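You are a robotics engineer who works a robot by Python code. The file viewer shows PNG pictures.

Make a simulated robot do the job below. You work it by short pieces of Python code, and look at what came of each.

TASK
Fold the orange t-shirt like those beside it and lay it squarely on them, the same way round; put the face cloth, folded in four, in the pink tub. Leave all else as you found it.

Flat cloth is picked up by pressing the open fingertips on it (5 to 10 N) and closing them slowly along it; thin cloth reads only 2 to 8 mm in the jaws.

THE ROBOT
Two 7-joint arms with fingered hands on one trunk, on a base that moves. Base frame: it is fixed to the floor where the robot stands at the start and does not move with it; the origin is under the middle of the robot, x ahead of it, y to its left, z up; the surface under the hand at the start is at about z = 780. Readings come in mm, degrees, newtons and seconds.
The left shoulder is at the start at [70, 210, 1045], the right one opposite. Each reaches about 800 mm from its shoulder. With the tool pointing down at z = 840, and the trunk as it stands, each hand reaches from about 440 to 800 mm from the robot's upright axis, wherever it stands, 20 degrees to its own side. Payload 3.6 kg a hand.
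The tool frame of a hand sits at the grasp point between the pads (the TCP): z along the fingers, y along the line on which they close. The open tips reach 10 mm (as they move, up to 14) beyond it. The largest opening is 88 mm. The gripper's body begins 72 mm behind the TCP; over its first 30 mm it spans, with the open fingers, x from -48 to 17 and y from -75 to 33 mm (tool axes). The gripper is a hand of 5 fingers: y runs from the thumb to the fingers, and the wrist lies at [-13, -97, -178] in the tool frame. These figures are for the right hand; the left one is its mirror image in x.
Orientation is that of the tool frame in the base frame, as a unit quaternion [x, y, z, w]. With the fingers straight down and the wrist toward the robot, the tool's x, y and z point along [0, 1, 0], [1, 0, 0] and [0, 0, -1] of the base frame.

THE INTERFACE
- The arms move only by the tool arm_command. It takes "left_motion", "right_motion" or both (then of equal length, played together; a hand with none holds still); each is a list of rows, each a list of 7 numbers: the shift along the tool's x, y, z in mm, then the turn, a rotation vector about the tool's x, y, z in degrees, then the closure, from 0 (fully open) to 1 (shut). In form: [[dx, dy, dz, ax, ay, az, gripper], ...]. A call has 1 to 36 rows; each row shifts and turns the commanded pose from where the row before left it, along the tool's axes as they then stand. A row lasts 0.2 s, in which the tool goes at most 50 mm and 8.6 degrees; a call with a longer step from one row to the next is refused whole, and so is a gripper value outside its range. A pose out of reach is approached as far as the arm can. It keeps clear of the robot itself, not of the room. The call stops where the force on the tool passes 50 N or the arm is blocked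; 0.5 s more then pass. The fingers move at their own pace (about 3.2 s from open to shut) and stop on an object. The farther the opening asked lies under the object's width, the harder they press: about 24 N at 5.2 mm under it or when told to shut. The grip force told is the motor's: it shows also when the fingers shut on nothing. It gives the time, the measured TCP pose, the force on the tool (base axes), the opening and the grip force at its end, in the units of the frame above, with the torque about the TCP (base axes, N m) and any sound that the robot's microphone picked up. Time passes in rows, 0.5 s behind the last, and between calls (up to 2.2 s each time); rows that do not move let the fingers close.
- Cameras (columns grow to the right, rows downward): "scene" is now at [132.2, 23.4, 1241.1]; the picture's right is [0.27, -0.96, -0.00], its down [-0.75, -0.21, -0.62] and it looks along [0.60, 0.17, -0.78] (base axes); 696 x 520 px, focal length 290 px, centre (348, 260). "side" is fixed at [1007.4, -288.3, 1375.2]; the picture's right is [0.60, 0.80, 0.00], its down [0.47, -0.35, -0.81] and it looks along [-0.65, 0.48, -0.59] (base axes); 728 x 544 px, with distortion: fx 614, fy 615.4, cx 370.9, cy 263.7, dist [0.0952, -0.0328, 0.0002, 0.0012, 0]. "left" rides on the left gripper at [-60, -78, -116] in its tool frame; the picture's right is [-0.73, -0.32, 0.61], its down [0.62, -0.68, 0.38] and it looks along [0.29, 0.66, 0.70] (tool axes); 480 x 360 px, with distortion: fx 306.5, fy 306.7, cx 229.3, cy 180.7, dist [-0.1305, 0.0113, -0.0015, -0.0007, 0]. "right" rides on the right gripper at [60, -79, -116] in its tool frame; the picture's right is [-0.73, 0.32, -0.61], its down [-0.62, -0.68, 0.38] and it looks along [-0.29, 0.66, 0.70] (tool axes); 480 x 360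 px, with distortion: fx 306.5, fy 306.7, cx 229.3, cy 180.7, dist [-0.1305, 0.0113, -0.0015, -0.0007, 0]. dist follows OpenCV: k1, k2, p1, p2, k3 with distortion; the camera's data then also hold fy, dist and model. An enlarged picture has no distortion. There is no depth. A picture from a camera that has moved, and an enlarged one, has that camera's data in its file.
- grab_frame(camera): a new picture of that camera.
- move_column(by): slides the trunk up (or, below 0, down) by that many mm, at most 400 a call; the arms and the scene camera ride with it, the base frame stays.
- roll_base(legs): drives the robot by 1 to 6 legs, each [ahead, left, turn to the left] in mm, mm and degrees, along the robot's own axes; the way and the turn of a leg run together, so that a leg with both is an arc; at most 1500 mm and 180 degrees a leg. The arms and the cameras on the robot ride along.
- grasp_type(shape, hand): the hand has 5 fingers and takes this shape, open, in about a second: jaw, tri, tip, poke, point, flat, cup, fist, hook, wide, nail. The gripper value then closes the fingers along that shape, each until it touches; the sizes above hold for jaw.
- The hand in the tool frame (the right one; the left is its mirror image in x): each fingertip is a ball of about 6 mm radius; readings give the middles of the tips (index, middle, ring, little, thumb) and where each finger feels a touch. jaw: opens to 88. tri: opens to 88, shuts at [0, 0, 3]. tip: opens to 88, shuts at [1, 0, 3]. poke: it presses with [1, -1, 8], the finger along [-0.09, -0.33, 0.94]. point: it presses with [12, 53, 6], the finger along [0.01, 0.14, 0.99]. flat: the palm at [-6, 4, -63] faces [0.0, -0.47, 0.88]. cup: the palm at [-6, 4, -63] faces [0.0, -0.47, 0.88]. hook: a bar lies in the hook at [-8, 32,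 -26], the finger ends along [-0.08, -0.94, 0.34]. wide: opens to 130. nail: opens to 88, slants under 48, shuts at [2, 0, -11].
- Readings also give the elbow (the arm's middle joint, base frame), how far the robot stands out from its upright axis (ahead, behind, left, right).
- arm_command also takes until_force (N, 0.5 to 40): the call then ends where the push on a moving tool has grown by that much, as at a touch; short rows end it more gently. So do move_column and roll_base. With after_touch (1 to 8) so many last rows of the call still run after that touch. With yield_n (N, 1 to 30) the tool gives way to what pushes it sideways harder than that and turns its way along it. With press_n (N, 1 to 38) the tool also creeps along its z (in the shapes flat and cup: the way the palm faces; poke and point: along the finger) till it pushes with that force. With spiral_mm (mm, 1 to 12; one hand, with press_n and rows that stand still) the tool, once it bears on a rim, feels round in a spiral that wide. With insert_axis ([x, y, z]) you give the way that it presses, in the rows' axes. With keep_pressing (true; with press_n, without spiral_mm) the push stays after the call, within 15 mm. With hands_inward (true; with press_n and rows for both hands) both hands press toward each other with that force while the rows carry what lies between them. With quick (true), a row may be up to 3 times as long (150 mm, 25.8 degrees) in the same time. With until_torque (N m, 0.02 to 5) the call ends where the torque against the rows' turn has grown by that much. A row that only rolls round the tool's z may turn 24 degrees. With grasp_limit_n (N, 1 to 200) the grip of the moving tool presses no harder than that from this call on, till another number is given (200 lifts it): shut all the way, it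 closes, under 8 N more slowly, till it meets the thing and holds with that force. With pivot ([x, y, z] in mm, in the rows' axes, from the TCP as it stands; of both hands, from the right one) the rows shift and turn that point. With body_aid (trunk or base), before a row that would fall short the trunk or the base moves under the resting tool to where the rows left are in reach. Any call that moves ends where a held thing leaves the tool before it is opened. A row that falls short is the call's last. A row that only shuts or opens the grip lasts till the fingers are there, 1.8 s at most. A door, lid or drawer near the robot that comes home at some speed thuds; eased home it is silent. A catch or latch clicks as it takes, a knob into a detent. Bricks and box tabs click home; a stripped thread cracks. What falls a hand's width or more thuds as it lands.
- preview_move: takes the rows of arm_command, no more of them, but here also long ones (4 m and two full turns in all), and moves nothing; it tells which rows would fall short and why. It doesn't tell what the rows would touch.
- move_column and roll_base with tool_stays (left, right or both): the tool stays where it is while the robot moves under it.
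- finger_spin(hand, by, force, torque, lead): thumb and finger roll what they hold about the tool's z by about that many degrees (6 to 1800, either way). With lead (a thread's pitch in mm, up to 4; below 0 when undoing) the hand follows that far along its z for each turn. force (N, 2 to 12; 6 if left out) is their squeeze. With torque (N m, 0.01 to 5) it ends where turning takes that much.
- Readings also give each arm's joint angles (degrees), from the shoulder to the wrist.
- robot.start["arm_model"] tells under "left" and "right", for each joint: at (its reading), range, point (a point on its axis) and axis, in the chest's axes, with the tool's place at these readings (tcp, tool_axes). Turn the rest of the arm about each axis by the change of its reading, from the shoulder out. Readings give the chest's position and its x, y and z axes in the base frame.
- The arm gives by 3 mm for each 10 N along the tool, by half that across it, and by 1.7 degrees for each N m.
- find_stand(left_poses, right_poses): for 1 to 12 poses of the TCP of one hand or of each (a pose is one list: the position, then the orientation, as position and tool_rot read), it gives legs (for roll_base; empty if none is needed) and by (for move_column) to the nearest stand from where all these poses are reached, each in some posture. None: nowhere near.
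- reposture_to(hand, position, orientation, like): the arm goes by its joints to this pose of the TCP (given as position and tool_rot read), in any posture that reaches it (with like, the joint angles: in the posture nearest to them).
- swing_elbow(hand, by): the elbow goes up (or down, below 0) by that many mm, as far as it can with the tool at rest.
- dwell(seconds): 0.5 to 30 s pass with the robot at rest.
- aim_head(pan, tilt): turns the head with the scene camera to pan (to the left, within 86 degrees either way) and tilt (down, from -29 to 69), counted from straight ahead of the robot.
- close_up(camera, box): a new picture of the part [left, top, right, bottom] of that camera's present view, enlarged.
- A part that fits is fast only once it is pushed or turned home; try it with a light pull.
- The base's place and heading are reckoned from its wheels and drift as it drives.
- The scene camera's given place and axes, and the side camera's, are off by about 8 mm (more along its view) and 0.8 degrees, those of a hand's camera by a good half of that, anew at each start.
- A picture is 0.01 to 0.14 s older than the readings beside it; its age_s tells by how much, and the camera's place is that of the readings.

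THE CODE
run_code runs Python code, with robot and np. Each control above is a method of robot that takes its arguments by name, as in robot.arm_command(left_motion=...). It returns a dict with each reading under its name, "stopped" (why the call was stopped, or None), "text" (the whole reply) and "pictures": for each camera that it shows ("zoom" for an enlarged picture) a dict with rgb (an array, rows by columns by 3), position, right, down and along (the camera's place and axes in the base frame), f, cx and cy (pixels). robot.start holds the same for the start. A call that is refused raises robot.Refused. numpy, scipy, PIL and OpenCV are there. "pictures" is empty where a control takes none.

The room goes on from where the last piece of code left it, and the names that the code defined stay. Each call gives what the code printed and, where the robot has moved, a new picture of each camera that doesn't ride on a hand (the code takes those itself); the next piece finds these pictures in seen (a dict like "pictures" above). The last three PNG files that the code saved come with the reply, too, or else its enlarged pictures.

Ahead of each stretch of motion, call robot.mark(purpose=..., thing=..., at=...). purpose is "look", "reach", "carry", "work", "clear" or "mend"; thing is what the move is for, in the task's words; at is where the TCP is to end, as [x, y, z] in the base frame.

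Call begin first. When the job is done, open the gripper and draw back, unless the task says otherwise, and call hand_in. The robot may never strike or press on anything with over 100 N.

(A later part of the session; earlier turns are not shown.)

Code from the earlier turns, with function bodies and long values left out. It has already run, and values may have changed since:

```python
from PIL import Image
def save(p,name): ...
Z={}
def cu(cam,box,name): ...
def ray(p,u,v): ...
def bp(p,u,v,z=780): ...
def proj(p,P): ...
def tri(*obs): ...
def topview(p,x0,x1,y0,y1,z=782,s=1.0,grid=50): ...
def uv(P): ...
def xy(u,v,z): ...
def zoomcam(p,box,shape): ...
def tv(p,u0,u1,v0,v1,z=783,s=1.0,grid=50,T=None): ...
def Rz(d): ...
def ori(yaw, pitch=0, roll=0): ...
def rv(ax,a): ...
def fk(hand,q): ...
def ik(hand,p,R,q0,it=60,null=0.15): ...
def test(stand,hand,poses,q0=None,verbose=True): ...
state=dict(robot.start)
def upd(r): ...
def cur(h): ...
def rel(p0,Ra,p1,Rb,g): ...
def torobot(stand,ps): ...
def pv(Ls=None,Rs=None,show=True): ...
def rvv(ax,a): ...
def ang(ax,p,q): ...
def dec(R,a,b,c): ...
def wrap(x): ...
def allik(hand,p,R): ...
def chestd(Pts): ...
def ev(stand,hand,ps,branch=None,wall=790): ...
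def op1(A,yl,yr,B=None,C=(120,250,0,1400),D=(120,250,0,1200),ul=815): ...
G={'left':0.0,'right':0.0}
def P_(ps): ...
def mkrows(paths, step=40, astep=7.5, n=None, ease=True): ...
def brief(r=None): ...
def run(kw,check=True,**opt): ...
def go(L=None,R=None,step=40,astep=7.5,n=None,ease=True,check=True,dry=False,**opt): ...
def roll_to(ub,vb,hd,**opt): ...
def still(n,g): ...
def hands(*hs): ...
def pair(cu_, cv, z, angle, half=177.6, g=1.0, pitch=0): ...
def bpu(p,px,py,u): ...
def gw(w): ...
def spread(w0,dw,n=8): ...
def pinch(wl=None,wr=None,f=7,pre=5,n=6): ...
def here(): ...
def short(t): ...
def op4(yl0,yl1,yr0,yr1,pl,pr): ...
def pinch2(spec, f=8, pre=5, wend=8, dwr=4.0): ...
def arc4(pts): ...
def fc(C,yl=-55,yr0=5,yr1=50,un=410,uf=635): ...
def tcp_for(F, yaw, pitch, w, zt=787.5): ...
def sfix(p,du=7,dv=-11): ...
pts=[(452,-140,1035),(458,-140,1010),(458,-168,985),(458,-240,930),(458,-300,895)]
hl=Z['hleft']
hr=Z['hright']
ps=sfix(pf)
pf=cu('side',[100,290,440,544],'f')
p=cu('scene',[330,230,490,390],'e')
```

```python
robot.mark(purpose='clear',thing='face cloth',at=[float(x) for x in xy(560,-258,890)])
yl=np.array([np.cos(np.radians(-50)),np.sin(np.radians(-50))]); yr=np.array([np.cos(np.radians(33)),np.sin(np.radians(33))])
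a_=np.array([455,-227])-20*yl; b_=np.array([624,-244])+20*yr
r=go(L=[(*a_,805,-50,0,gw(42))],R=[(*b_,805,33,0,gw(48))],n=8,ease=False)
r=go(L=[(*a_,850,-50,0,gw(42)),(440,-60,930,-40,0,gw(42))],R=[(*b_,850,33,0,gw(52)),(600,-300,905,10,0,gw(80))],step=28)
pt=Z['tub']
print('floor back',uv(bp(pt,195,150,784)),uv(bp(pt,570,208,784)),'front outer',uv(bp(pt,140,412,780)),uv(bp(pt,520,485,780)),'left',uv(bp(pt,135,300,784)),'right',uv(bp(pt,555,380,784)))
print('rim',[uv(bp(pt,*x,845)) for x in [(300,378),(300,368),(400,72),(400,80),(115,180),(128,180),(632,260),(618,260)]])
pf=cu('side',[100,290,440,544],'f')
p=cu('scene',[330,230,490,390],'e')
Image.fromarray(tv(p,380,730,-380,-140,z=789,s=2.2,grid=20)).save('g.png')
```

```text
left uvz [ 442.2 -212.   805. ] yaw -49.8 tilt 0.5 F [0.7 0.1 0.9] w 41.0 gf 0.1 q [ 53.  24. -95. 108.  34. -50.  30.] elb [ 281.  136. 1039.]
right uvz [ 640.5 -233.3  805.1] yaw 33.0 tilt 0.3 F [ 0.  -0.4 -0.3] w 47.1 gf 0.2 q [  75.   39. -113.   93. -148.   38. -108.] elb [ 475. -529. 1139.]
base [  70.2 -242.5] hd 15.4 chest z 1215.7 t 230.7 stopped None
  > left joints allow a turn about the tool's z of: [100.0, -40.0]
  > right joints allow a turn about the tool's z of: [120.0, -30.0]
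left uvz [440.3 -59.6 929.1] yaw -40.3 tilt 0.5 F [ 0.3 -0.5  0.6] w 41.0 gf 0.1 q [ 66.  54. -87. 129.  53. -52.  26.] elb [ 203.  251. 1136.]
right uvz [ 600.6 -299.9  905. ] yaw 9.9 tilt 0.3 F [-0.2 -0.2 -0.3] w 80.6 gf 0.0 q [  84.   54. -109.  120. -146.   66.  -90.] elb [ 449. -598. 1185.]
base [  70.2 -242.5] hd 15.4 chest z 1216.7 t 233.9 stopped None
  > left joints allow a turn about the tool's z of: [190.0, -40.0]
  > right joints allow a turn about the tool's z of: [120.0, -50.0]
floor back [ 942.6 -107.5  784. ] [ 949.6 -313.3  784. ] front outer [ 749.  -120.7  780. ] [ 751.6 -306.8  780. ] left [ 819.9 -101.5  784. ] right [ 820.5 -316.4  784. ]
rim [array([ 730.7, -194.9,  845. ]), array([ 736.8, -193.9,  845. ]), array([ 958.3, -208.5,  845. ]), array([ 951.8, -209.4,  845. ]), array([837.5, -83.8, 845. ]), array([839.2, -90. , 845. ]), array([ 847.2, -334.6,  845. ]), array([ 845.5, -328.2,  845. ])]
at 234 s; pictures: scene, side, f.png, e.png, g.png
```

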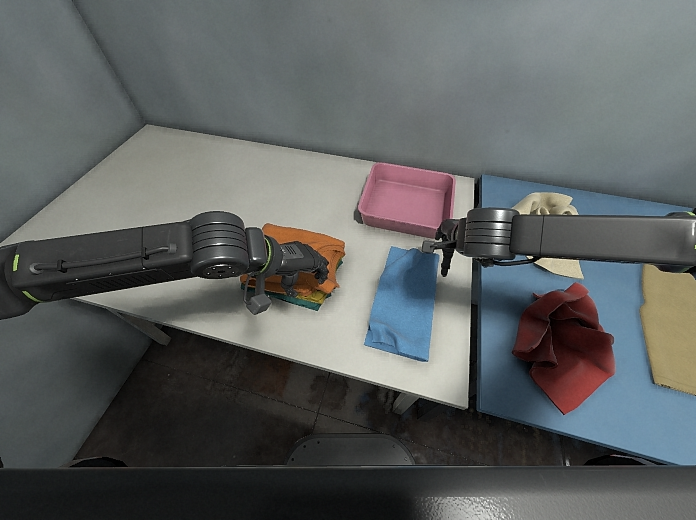

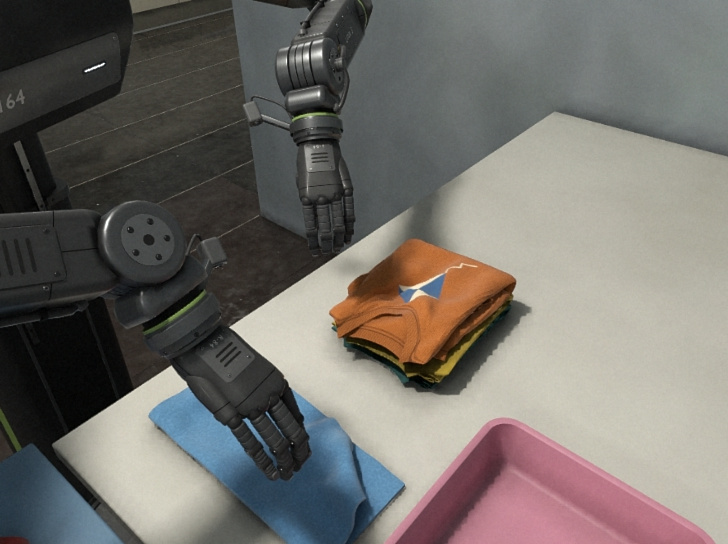

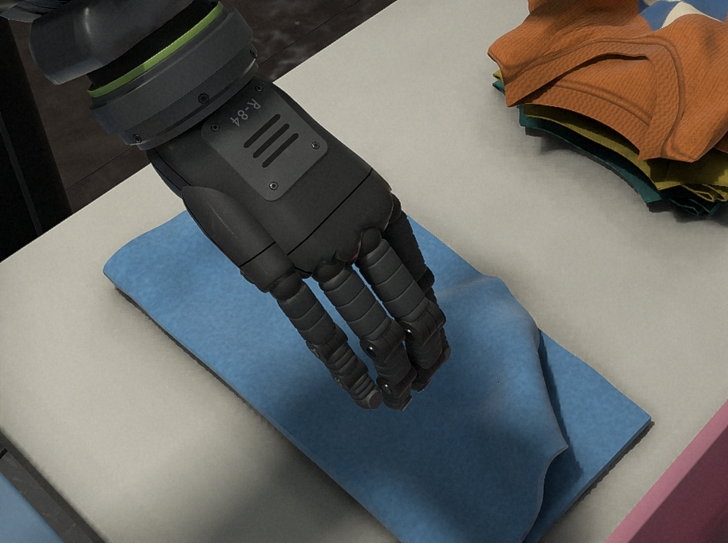

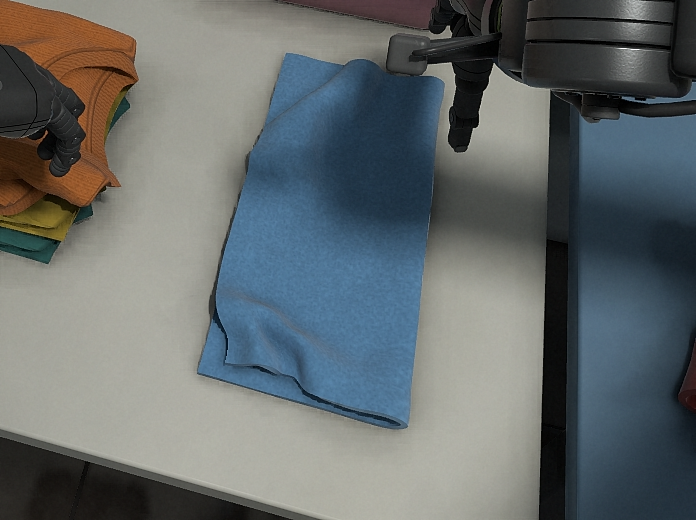

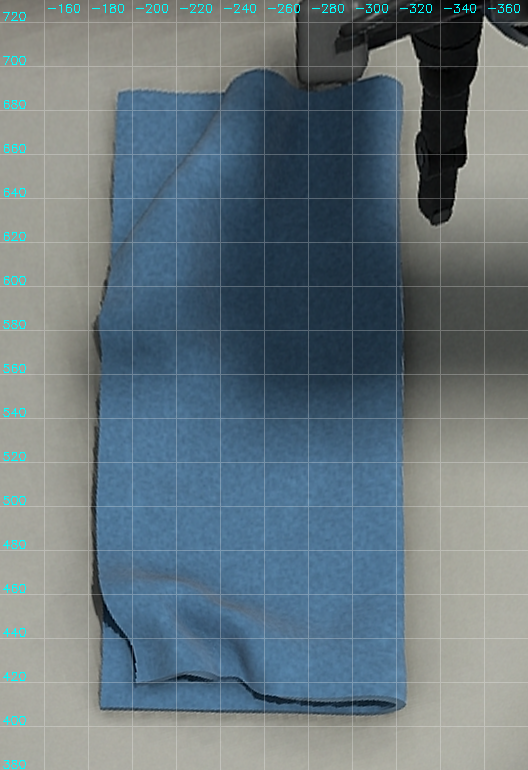

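```python
robot.mark(purpose='reach',thing='face cloth',at=[float(x) for x in xy(549,-252,795)])
r=go(R=[(553,-256,840,0,1,gw(78)),(549,-252,798,-0.7,1,gw(78))],step=20)
robot.mark(purpose='work',thing='face cloth',at=[float(x) for x in xy(549,-252,794)])
r=upd(robot.arm_command(right_motion=still(7,gw(78)),press_n=8)); print(state['right_position'],state['right_contact_force'],state['right_torque'],state['right_grip_width'])
r=upd(robot.arm_command(right_motion=[[0,0,0,0,0,0,gw(w)] for w in (73,68,63,58,53)],press_n=8)); brief(r); G['right']=gw(53)
hands('right')
pf=cu('side',[100,290,440,544],'f')
```

```text
left uvz [440.2 -59.3 929.1] yaw -40.3 tilt 0.5 F [ 0.5 -0.1  0.5] w 41.0 gf 0.0 q [ 66.  54. -87. 129.  53. -52.  26.] elb [ 203.  251. 1136.]
right uvz [ 548.6 -251.7  797.8] yaw -0.4 tilt 0.7 F [-0.2 -0.3  0.4] w 79.3 gf 0.1 q [  75.   35. -121.  111. -158.   74.  -61.] elb [ 479. -509. 1133.]
base [  70.2 -242.5] hd 15.4 chest z 1216.6 t 236.9 stopped None
  > right joints allow a turn about the tool's z of: [360.0, -20.0]
[592.2, -116.7, 793.6] [-0.6, -1.2, 7.7] [0.07, 0.02, -0.01] 77.2
left uvz [440.  -59.3 929.2] yaw -40.3 tilt 0.5 F [ 0.  -0.2  0.6] w 41.0 gf 0.1 q [ 66.  54. -87. 129.  53. -52.  26.] elb [ 203.  251. 1136.]
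right uvz [ 550.6 -251.6  793.7] yaw -0.4 tilt 1.2 F [2.7 0.3 7.5] w 24.8 gf 3.5 q [  74.   34. -121.  110. -158.   74.  -60.] elb [ 479. -508. 1131.]
base [  70.3 -242.5] hd 15.4 chest z 1216.7 t 241.3 stopped None
  > left_mean force: [0.37, 0.25, 0.48]
  > right_mean force: [0.74, -0.23, 6.83]
  > right joints allow a turn about the tool's z of: [360.0, -10.0]
at 242 s; pictures: scene, side, hands.png, f.png
```

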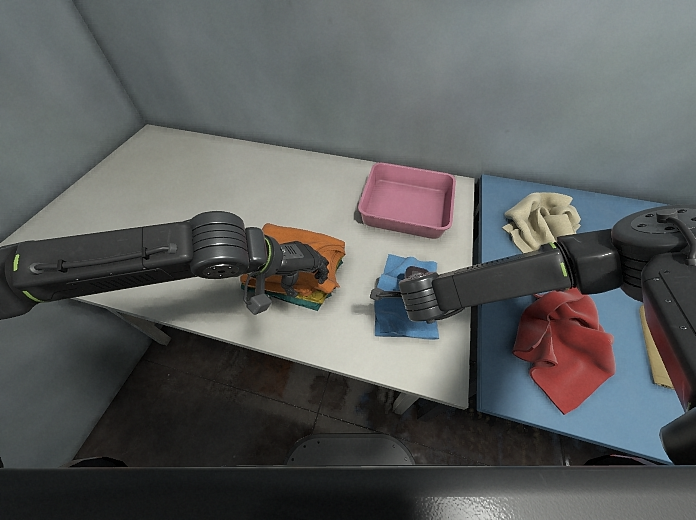

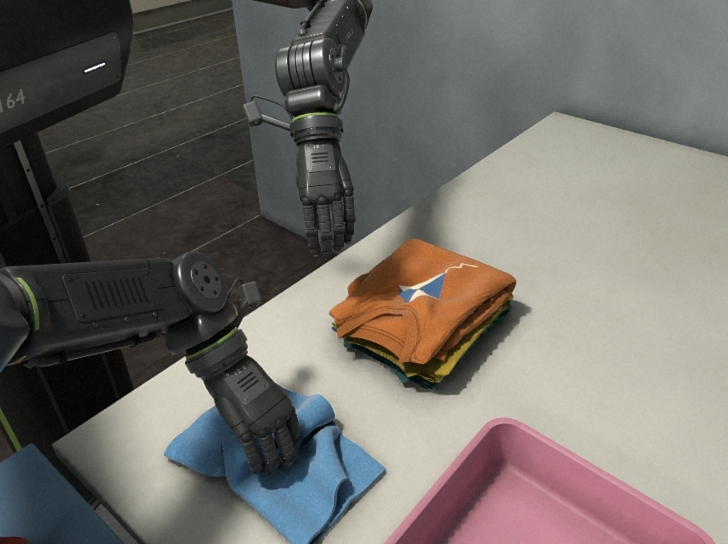

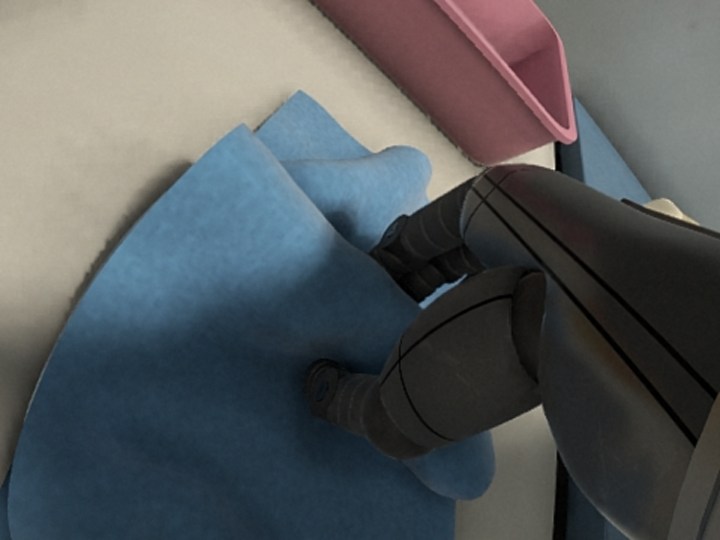

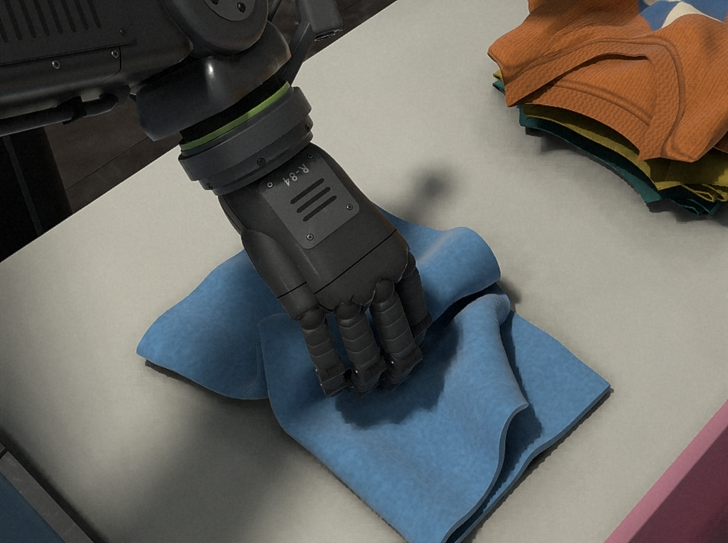

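```python
r=upd(robot.arm_command(right_motion=[[0,0,0,0,0,0,g] for g in (0.78,0.88,1,1)],press_n=7)); brief(r); G['right']=1.0
robot.mark(purpose='carry',thing='face cloth',at=[float(x) for x in xy(552,-252,975)])
r=go(R=[(551,-252,830,0,0,1),(552,-252,975,0,0,1)],step=20)
r=upd(robot.dwell(seconds=0.5))
hands()
pf=cu('side',[90,230,430,484],'f')
p=cu('scene',[350,200,510,360],'e')
```

```text
left uvz [439.9 -59.1 929.2] yaw -40.3 tilt 0.5 F [ 0.3 -0.1  0.5] w 41.0 gf 0.0 q [ 66.  54. -87. 129.  54. -52.  26.] elb [ 203.  251. 1136.]
right uvz [ 549.5 -251.   794.1] yaw -0.3 tilt 1.1 F [1.1 0.7 8.4] w 10.1 gf 24.5 q [  74.   34. -121.  111. -158.   74.  -60.] elb [ 479. -508. 1131.]
base [  70.2 -242.5] hd 15.4 chest z 1216.6 t 243.3 stopped None
  > left_mean force: [0.27, 0.11, 0.51]
  > right_mean force: [1.04, -0.05, 7.44]
  > right joints allow a turn about the tool's z of: [360.0, -10.0]
left uvz [440.4 -59.4 929.1] yaw -40.3 tilt 0.5 F [0.7 0.9 0.2] w 41.0 gf 0.1 q [ 66.  54. -87. 129.  53. -52.  26.] elb [ 203.  251. 1136.]
right uvz [ 552.7 -253.6  971. ] yaw -0.3 tilt 0.3 F [ 0.1 -0.3 -0.9] w 0.7 gf 24.3 q [ 109.   38. -126.  129. -130.   75.  -64.] elb [ 479. -524. 1286.]
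base [  70.2 -242.5] hd 15.4 chest z 1216.6 t 246.2 stopped None
  > right joints allow a turn about the tool's z of: [100.0, -60.0]
at 248 s; pictures: scene, side, hands.png, f.png, e.png
```

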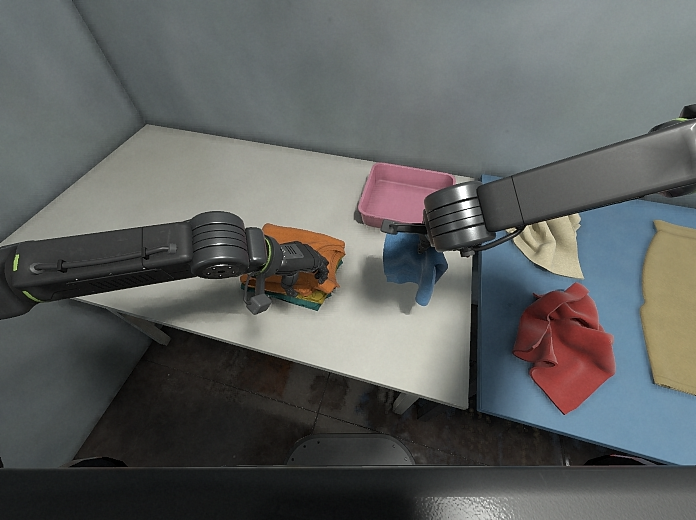

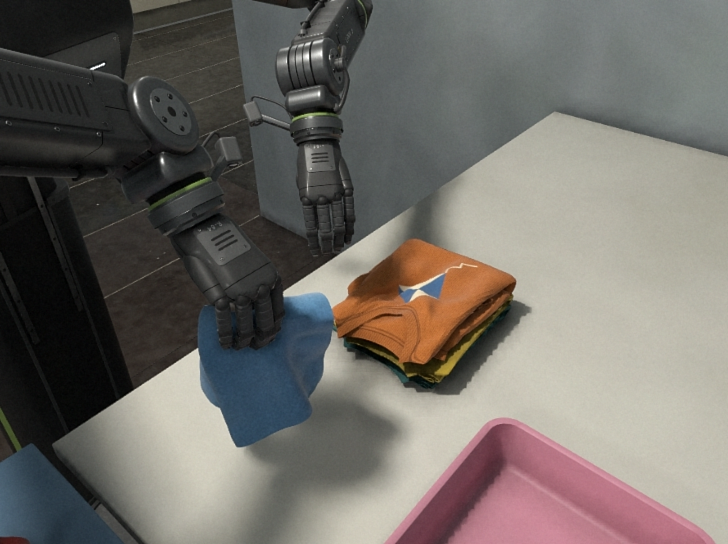

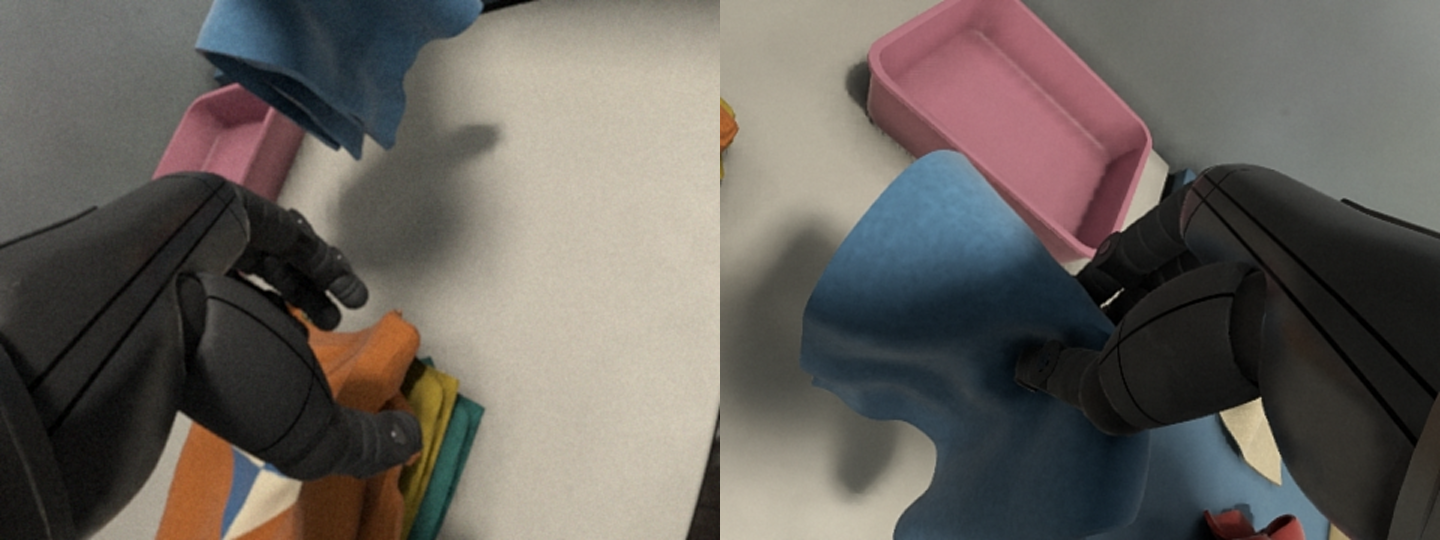

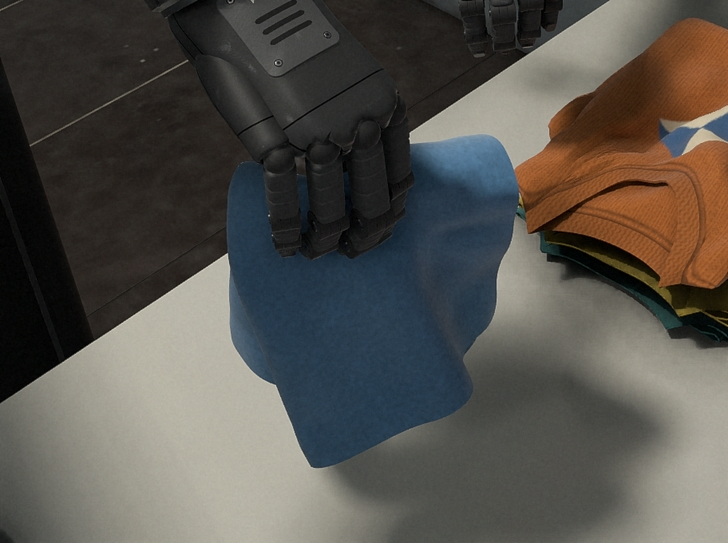

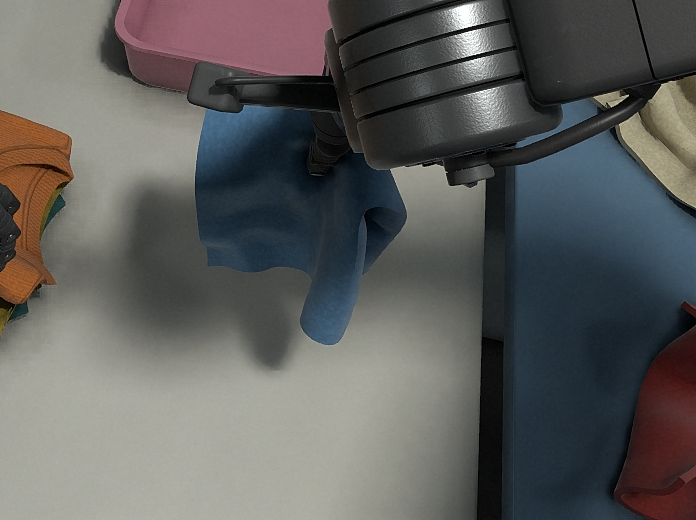

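```python
print(here())
print(cur('right'), cur('left'))
from PIL import Image
for c in ('scene','side'):
    r=robot.grab_frame(camera=c)
    p=r['pictures'][c]; Z[c]=p
    Image.fromarray(p['rgb']).resize((int(p['rgb'].shape[1]*1.5),int(p['rgb'].shape[0]*1.5))).save(c+'_now.png')
hands()
```

```text
(np.float64(70.23109022768416), np.float64(-242.49528648085283), 15.399999999999999, 1216.6)
(array([ 596.5, -117.4,  971.5]), array([[-0.2,  1. , -0. ],
       [ 1. ,  0.2,  0. ],
       [ 0. , -0. , -1. ]])) (array([442. ,  45. , 929.1]), array([[ 0.5,  0.9,  0. ],
       [ 0.9, -0.5, -0. ],
       [ 0. ,  0. , -1. ]]))
at 248 s; pictures: scene_now.png, side_now.png, hands.png
```

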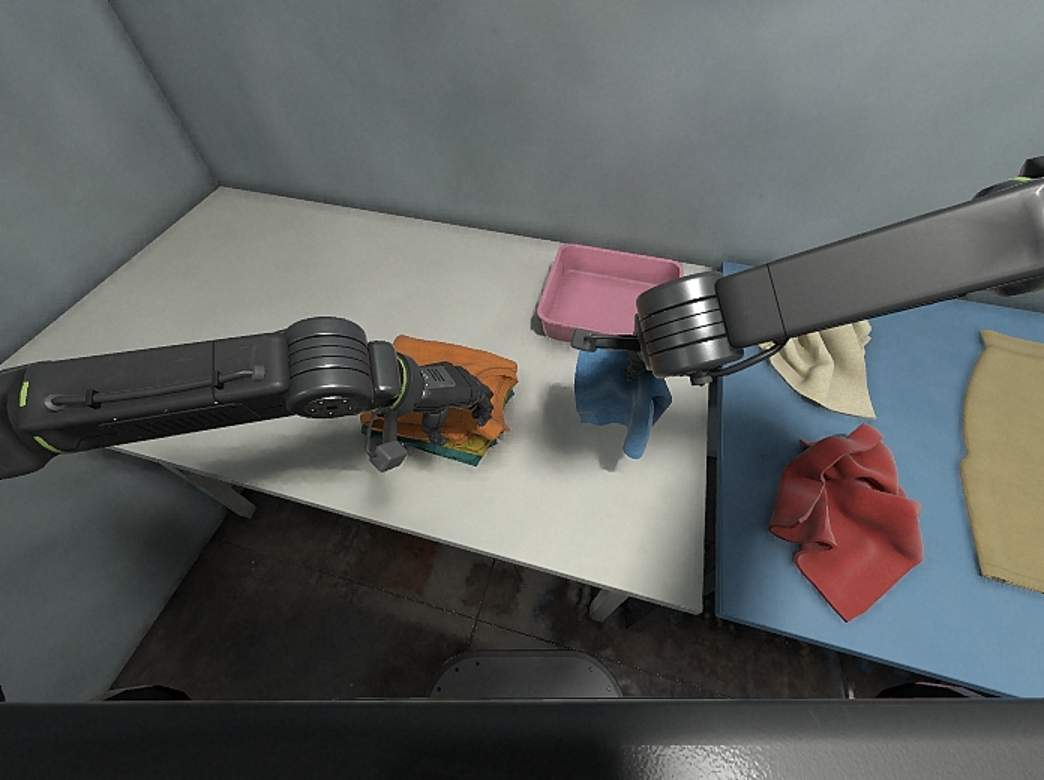

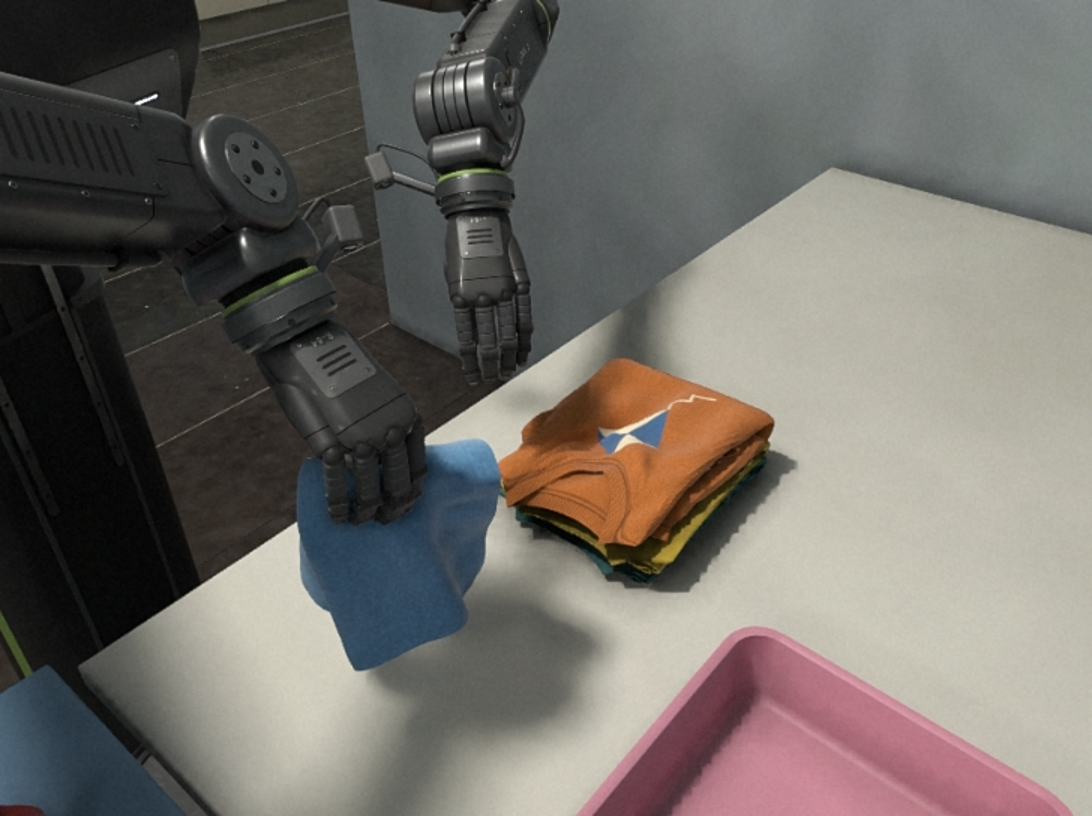

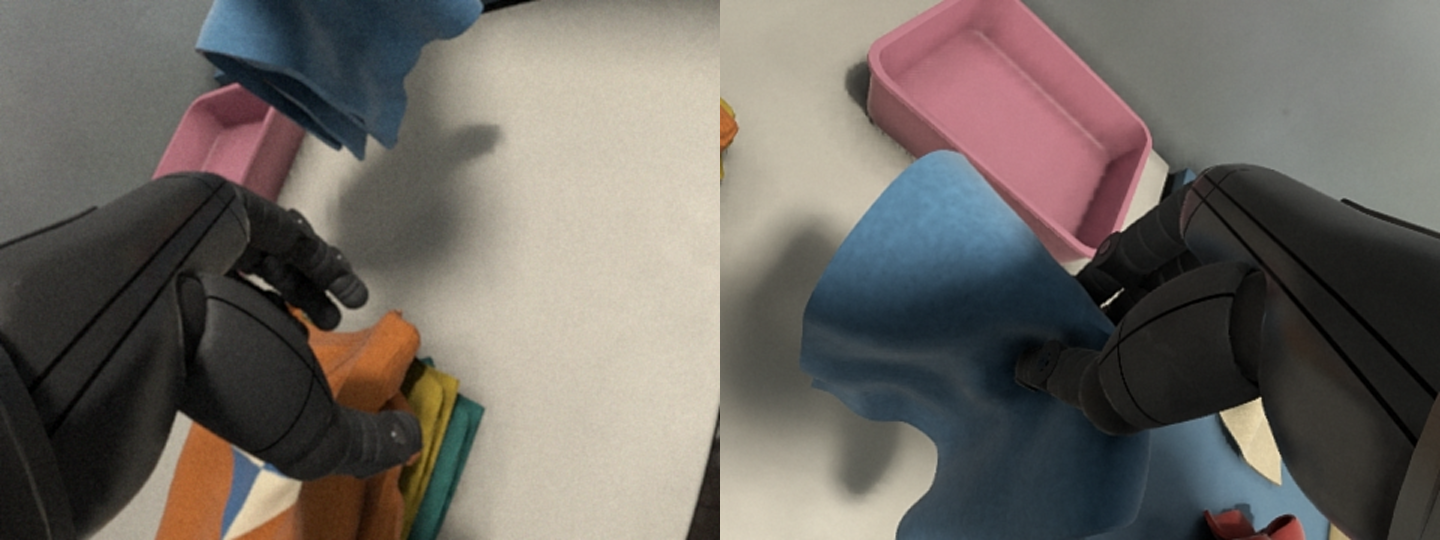

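```python
a=cu('side',[170,270,370,470],'a')
b=cu('left',[110,0,340,150],'b')
c=cu('scene',[360,210,470,320],'c')
```

```text
at 248 s; pictures: a.png, b.png, c.png
```

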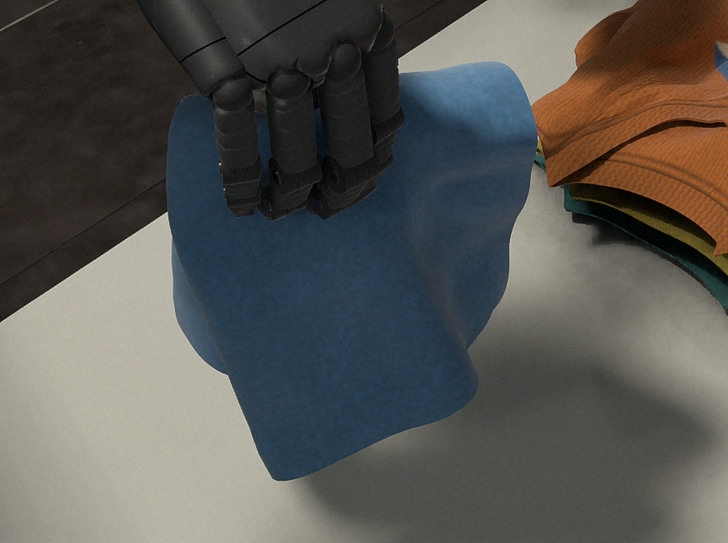

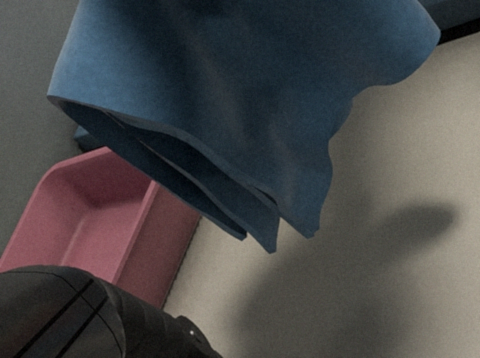

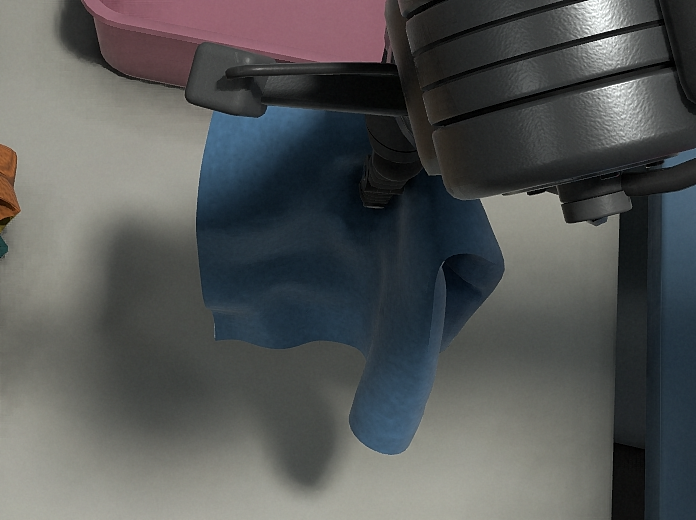

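```python
A=sfix(Z['a']) if True else Z['a']
def T(name,*o):
    try: print(name,tri(*o))
    except Exception as e: print(name,e)
T('ridge left',(A,512,66),(Z['b'],48,95))
T('ridge right',(A,178,102),(Z['c'],503,265))
T('far right corner',(A,280,478),(Z['b'],76,138))
T('cone tip',(Z['c'],385,452),(Z['b'],436,35))
T('near left corner',(Z['c'],215,338),(Z['b'],312,237))
for st in [(170,-215,15.4,1216.6),(186,-210,15.4,1216.6),(190,-100,0,1216.6)]:
    print(st)
    pv(None,[(st,(680,-215,930,0,0)),(st,(760,-215,890,0,0)),(st,(830,-215,860,0,0)),(st,(878,-215,806,0,0)),(st,(878,-215,806,0,-12))])
```

```text
ridge left (array([596. , -42.3, 979.7]), array([0.5, 0.5]))
ridge right (array([ 563.6, -165.6,  998.8]), array([7.2, 7.2]))
far right corner (array([ 685. , -123.1,  925.6]), array([62.2, 62.2]))
cone tip (array([ 540.8, -163.7,  873.4]), array([1.1, 1.1]))
near left corner (array([575.9, -71.7, 844.5]), array([0.2, 0.2]))
(170, -215, 15.4, 1216.6)
every row is in reach
(186, -210, 15.4, 1216.6)
every row is in reach
(190, -100, 0, 1216.6)
every row is in reach
at 248 s; pictures: scene, side
```

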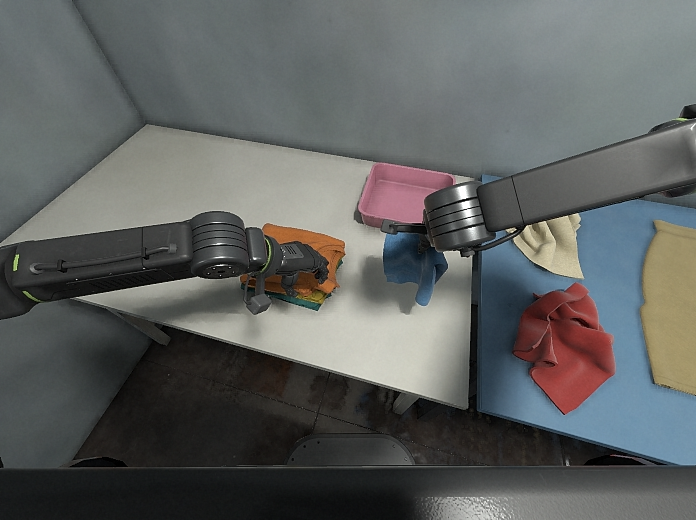

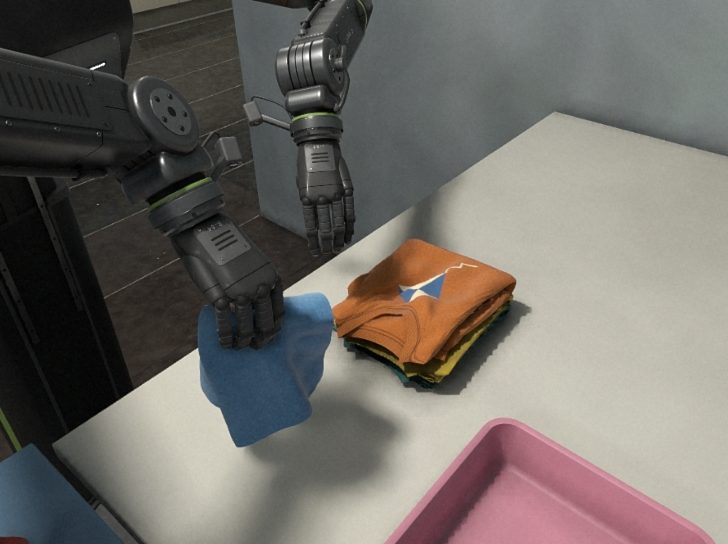

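```python
for n,P in [('rl',[596,-42.3,979.7]),('rr',[563.6,-165.6,998.8]),('cone',[540.8,-163.7,873.4]),('nl',[575.9,-71.7,844.5]),('tcp',cur('right')[0])]:
    print(n,uv(np.array(P)), uv(np.array(P))-uv(cur('right')[0]))
for z in (860,870,880,890):
    print(z,uv(bp(A,280,478,z)), uv(bp(A,478,395,z)))
for st in [here(),(120,-229,15.4,1216.6),(150,-220,15.4,1216.6)]:
    print(st)
    pv(None,[(st,(680,-215,930,0,0)),(st,(760,-215,890,0,0)),(st,(830,-215,860,0,0)),(st,(878,-215,806,0,0)),(st,(878,-215,806,0,-12)),(st,(900,-160,795,0,0))])
print({k:v for k,v in state.items() if k not in('text','pictures')})
```

```text
rl [ 569.7 -180.3  979.7] [17.  73.1  8.2]
rr [ 509.4 -292.6  998.8] [-43.2 -39.2  27.3]
cone [ 487.6 -285.4  873.4] [-65.  -32.  -98.1]
nl [ 543.2 -204.2  844.5] [  -9.4   49.2 -127. ]
tcp [ 552.6 -253.4  971.5] [0. 0. 0.]
860 [ 564.  -307.3  860. ] [ 592.9 -232.5  860. ]
870 [ 570.9 -311.6  870. ] [ 599.3 -238.2  870. ]
880 [ 577.8 -315.9  880. ] [ 605.6 -243.9  880. ]
890 [ 584.7 -320.1  890. ] [ 611.9 -249.6  890. ]
(np.float64(70.23109022768416), np.float64(-242.49528648085283), 15.399999999999999, 1216.6)
right hand would fall short: row 3, 4, 5, 6 (row 3: the arm is stretched; short by 4.0 mm and 0.0 degrees; no clear posture reaches the last pose from here; it does with the base 200.0 mm ahead and 0.0 to the left; with body_aid the robot looks for a place from which the rows are in reach)
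(120, -229, 15.4, 1216.6)
right hand would fall short: row 4, 5, 6 (row 4: the arm is stretched; short by 18.0 mm and 0.0 degrees; no clear posture reaches the last pose from here; it does with the base 100.0 mm ahead and 0.0 to the left and the trunk moved by -150.0; with body_aid the robot looks for a place from which the rows are in reach)
(150, -220, 15.4, 1216.6)
right hand would fall short: row 5, 6 (row 5: the arm is stretched; short by 1.0 mm and 6.0 degrees; the last pose is in reach with the trunk moved by -100.0 mm; with body_aid the robot looks for a place from which the rows are in reach)
{'stopped': None, 'time': 246.7, 'left_position': [442.0, 45.0, 929.1], 'left_tool_rot': [0.852, 0.524, 0.003, 0.003], 'left_contact_force': [0.6, 0.4, 0.1], 'left_torque': [-0.04, 0.07, -0.04], 'left_grip_width': 41.0, 'left_finger_force': 0.1, 'left_shape': 'jaw', 'left_fingertips': [[-5.0, 27.3, 2.6], [7.8, 26.8, 3.1], [23.0, 28.3, 2.3], [35.9, 28.9, -9.9], [-0.2, -28.0, 2.2]], 'left_joint angles': [66.2, 54.0, -86.8, 129.3, 53.4, -51.7, 25.7], 'left_elbow': [139.0, 291.0, 1136.0], 'right_position': [596.5, -117.4, 971.5], 'right_tool_rot': [0.62, 0.784, 0.0, -0.002], 'right_contact_force': [0.4, -0.5, -0.7], 'right_torque': [0.08, 0.01, 0.06], 'right_grip_width': 0.4, 'right_finger_force': 24.3, 'right_shape': 'jaw', 'right_fingertips': [[4.8, 10.7, 4.5], [-10.4, 6.2, 3.2], [-23.3, 0.0, 1.2], [-35.8, 2.3, -9.5], [4.5, -5.8, 1.7]], 'right_joint angles': [109.4, 37.9, -125.5, 128.7, -129.7, 74.9, -63.7], 'right_elbow': [588.0, -399.0, 1286.0], 'trunk travel left (down, up)': [-753.0, 187.0], 'robot x, y, heading': [124.9, -219.4, 28.9], 'stands out': [500.0, 270.0, 500.0, 450.0], 'chest position': [128.9, -217.6, 1216.6], 'chest axes': [[0.8763, 0.4818, -0.0026], [-0.4818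, 0.8763, -0.0001], [0.0023, 0.0014, 1.0]], 'head pan, tilt': [0.0, 55.0], 'arm_model': {'left': {'at': [125.2, 78.33, -112.24, 118.22, 77.68, -69.13, 42.23], 'range': [[-66.0, 170.0], [-23.0, 147.0], [-147.0, 147.0], [2.0, 144.0], [-164.0, 164.0], [-81.0, 81.0], [-172.0, 172.0]], 'point': [[67.3, 141.7, 0.4], [67.3, 209.6, 0.5], [82.5, 299.7, 11.3], [145.8, 504.5, 42.8], [234.7, 468.5, 61.3], [386.5, 344.2, 87.9], [419.8, 344.2, 44.1]], 'axis': [[0.0, -1.0, -0.0007], [-0.5785, -0.0005, 0.8157], [-0.165, -0.9793, -0.1177], [0.2331, 0.0772, -0.9694], [-0.7664, 0.6281, -0.1343], [-0.535, -0.74, -0.4077], [-0.6052, -0.001, 0.7961]], 'slides': [False, False, False, False, False, False, False], 'tcp': [484.1, 331.8, -89.5], 'tool_axes': [[0.0, 1.0, 0.0012], [1.0, 0.0, 0.0043], [0.0043, 0.0012, -1.0]]}, 'right': {'at': [120.48, 41.94, -108.86, 103.31, -100.77, 68.67, -115.8], 'range': [[-66.0, 170.0], [-23.0, 147.0], [-147.0, 147.0], [2.0, 144.0], [-164.0, 164.0], [-81.0, 81.0], [-172.0, 172.0]], 'point': [[67.3, -143.1, 0.2], [67.3, -211.0, 0.2], [126.2, -272.5, 35.0], [284.3, -395.6, 117.6], [357.8, -331.7, 124.5], [465.2, -165.5, 115.8], [498.5, -165.5, 72.0]], 'axis': [[0.0, -1.0, -0.0007], [0.5094, 0.0006, -0.8605], [0.6401, -0.6686, 0.3785], [-0.2961, 0.2399, 0.9245], [0.5426, 0.8389, -0.0439], [-0.7169, 0.4352, -0.5446], [0.6051, 0.0006, -0.7961]], 'slides': [False, False, False, False, False, False, False], 'tcp': [562.8, -152.8, -61.6], 'tool_axes': [[-0.0005, 1.0, 0.0005], [1.0, 0.0005, 0.0042], [0.0042, 0.0005, -1.0]]}}, "left joints allow a turn about the tool's z of": [190.0, -40.0], "right joints allow a turn about the tool's z of": [100.0, -60.0], 'left_mean force': [0.65, 0.44, 0.12], 'right_mean force': [0.26, -0.45, -0.81], 'left_touch': [[-2.4, 13.3, 9.8], None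, None, None, None], 'right_touch': [[4.9, 9.7, 9.3], None, None, None, None], 'stopped in row 1 (left hand)': 'the held thing left the tool; the commanded pose is now the measured one', 'stopped in row 9 (right hand)': 'the held thing left the tool; the commanded pose is now the measured one'}
at 248 s; pictures: scene, side
```

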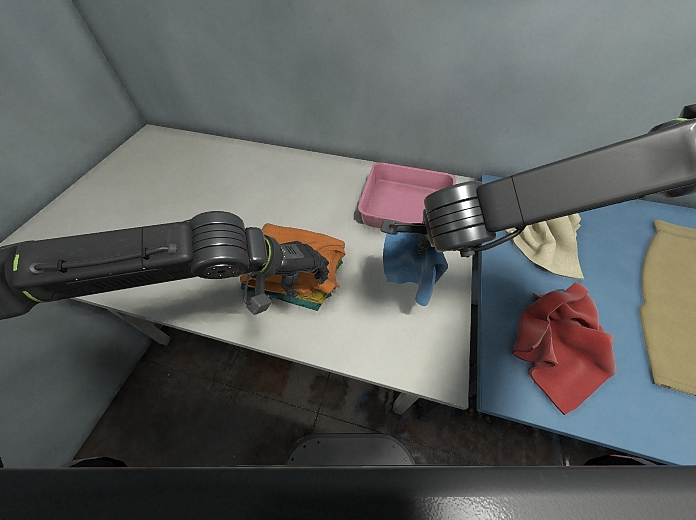

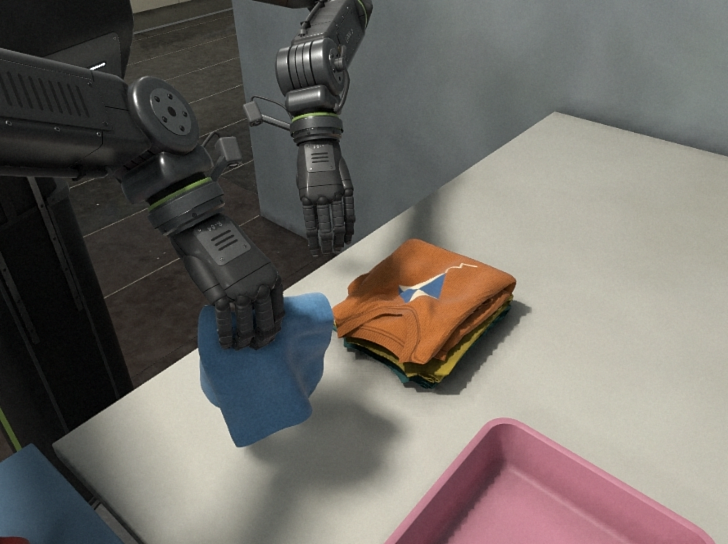

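```python
robot.mark(purpose='carry',thing='face cloth',at=[float(x) for x in xy(663,-223,971)])
r=upd(robot.roll_base(legs=[[115,0,0]])); brief(r)
print(here())
p=robot.grab_frame(camera='scene')['pictures']['scene']; Z['scene']=p
a=cu('scene',[330,160,520,320],'a')
hands()
im1=tv(Z['a'],650,1020,-400,-20,z=845,s=1.6); im2=tv(Z['hright'],650,1020,-400,-20,z=845,s=1.6)
Image.fromarray(np.hstack([im1,im2])).save('tv.png')
```

```text
left uvz [554.7 -27.8 928.5] yaw -40.3 tilt 0.4 F [0.3 0.3 0. ] w 41.0 gf 0.0 q [ 66.  54. -87. 129.  54. -52.  26.] elb [ 317.  282. 1136.]
right uvz [ 666.9 -221.4  970. ] yaw -0.2 tilt 0.4 F [-0.1 -0.1 -0.1] w 0.4 gf 24.2 q [ 109.   38. -126.  129. -130.   75.  -64.] elb [ 592. -494. 1286.]
base [ 182.9 -209.4] hd 15.3 chest z 1216.6 t 249.6 stopped None
(np.float64(182.87490190973807), np.float64(-209.3763841781199), 15.3, 1216.6)
at 250 s; pictures: scene, side, a.png, hands.png, tv.png
```

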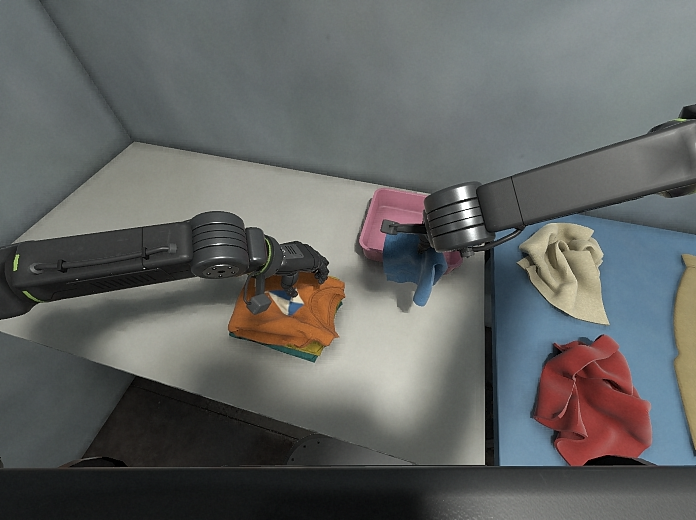

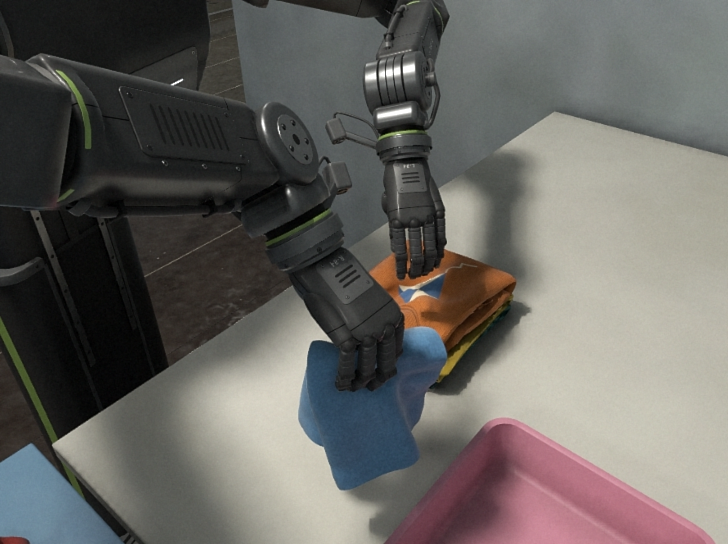

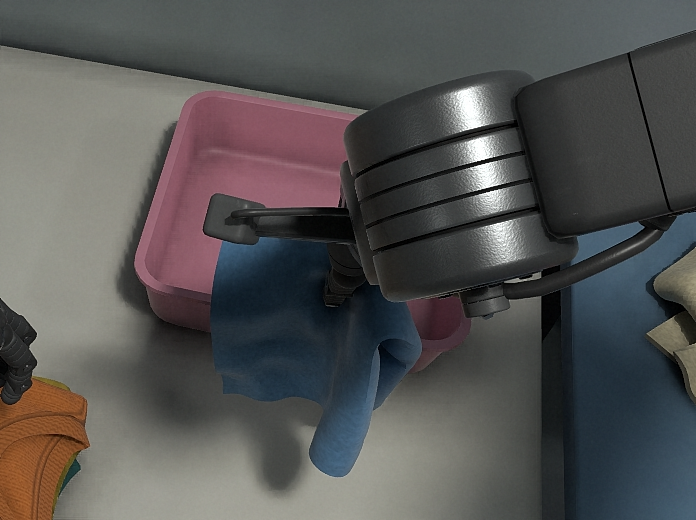

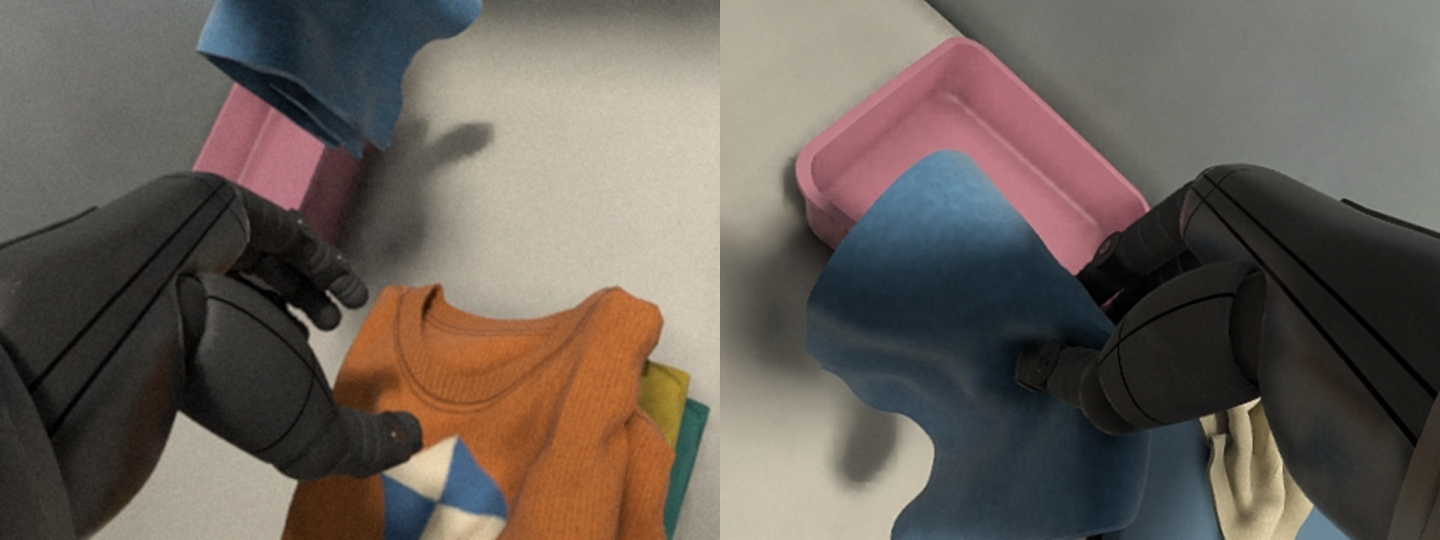

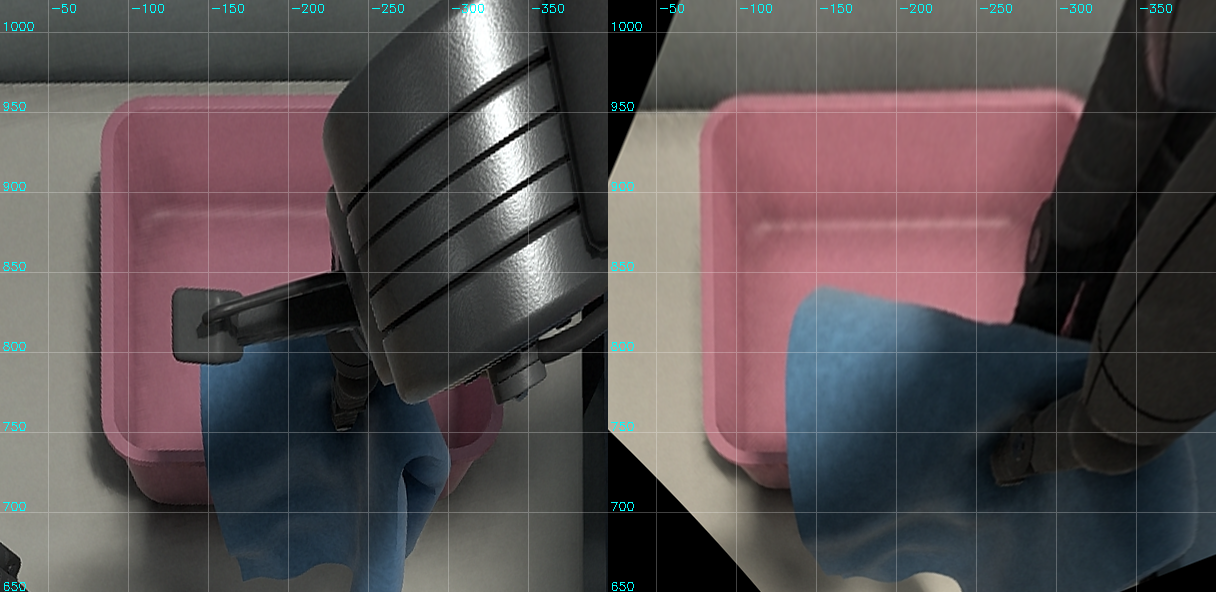

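```python
robot.mark(purpose='carry',thing='face cloth',at=[float(x) for x in xy(878,-208,806)])
r=go(R=[(678,-214,928,3,0,1),(730,-208,908,6,0,1),(805,-208,882,8,0,1)],step=22)
a=cu('scene',[330,160,520,320],'a')
b=cu('side',[340,330,640,544],'b')
hands()
```

```text
left uvz [553.5 -27.9 929. ] yaw -40.3 tilt 0.5 F [0.8 0.2 0.6] w 41.0 gf 0.0 q [ 66.  54. -87. 129.  53. -52.  26.] elb [ 316.  282. 1137.]
right uvz [ 804.1 -208.5  883.2] yaw 7.8 tilt 0.1 F [ 0.  -0.5 -0.4] w 0.3 gf 24.4 q [  94.   32. -125.   92. -134.   50.  -86.] elb [ 609. -462. 1221.]
base [ 182.9 -209.4] hd 15.3 chest z 1218.4 t 253.0 stopped None
  > right joints allow a turn about the tool's z of: [80.0, -40.0]
at 253 s; pictures: scene, side, a.png, b.png, hands.png
```

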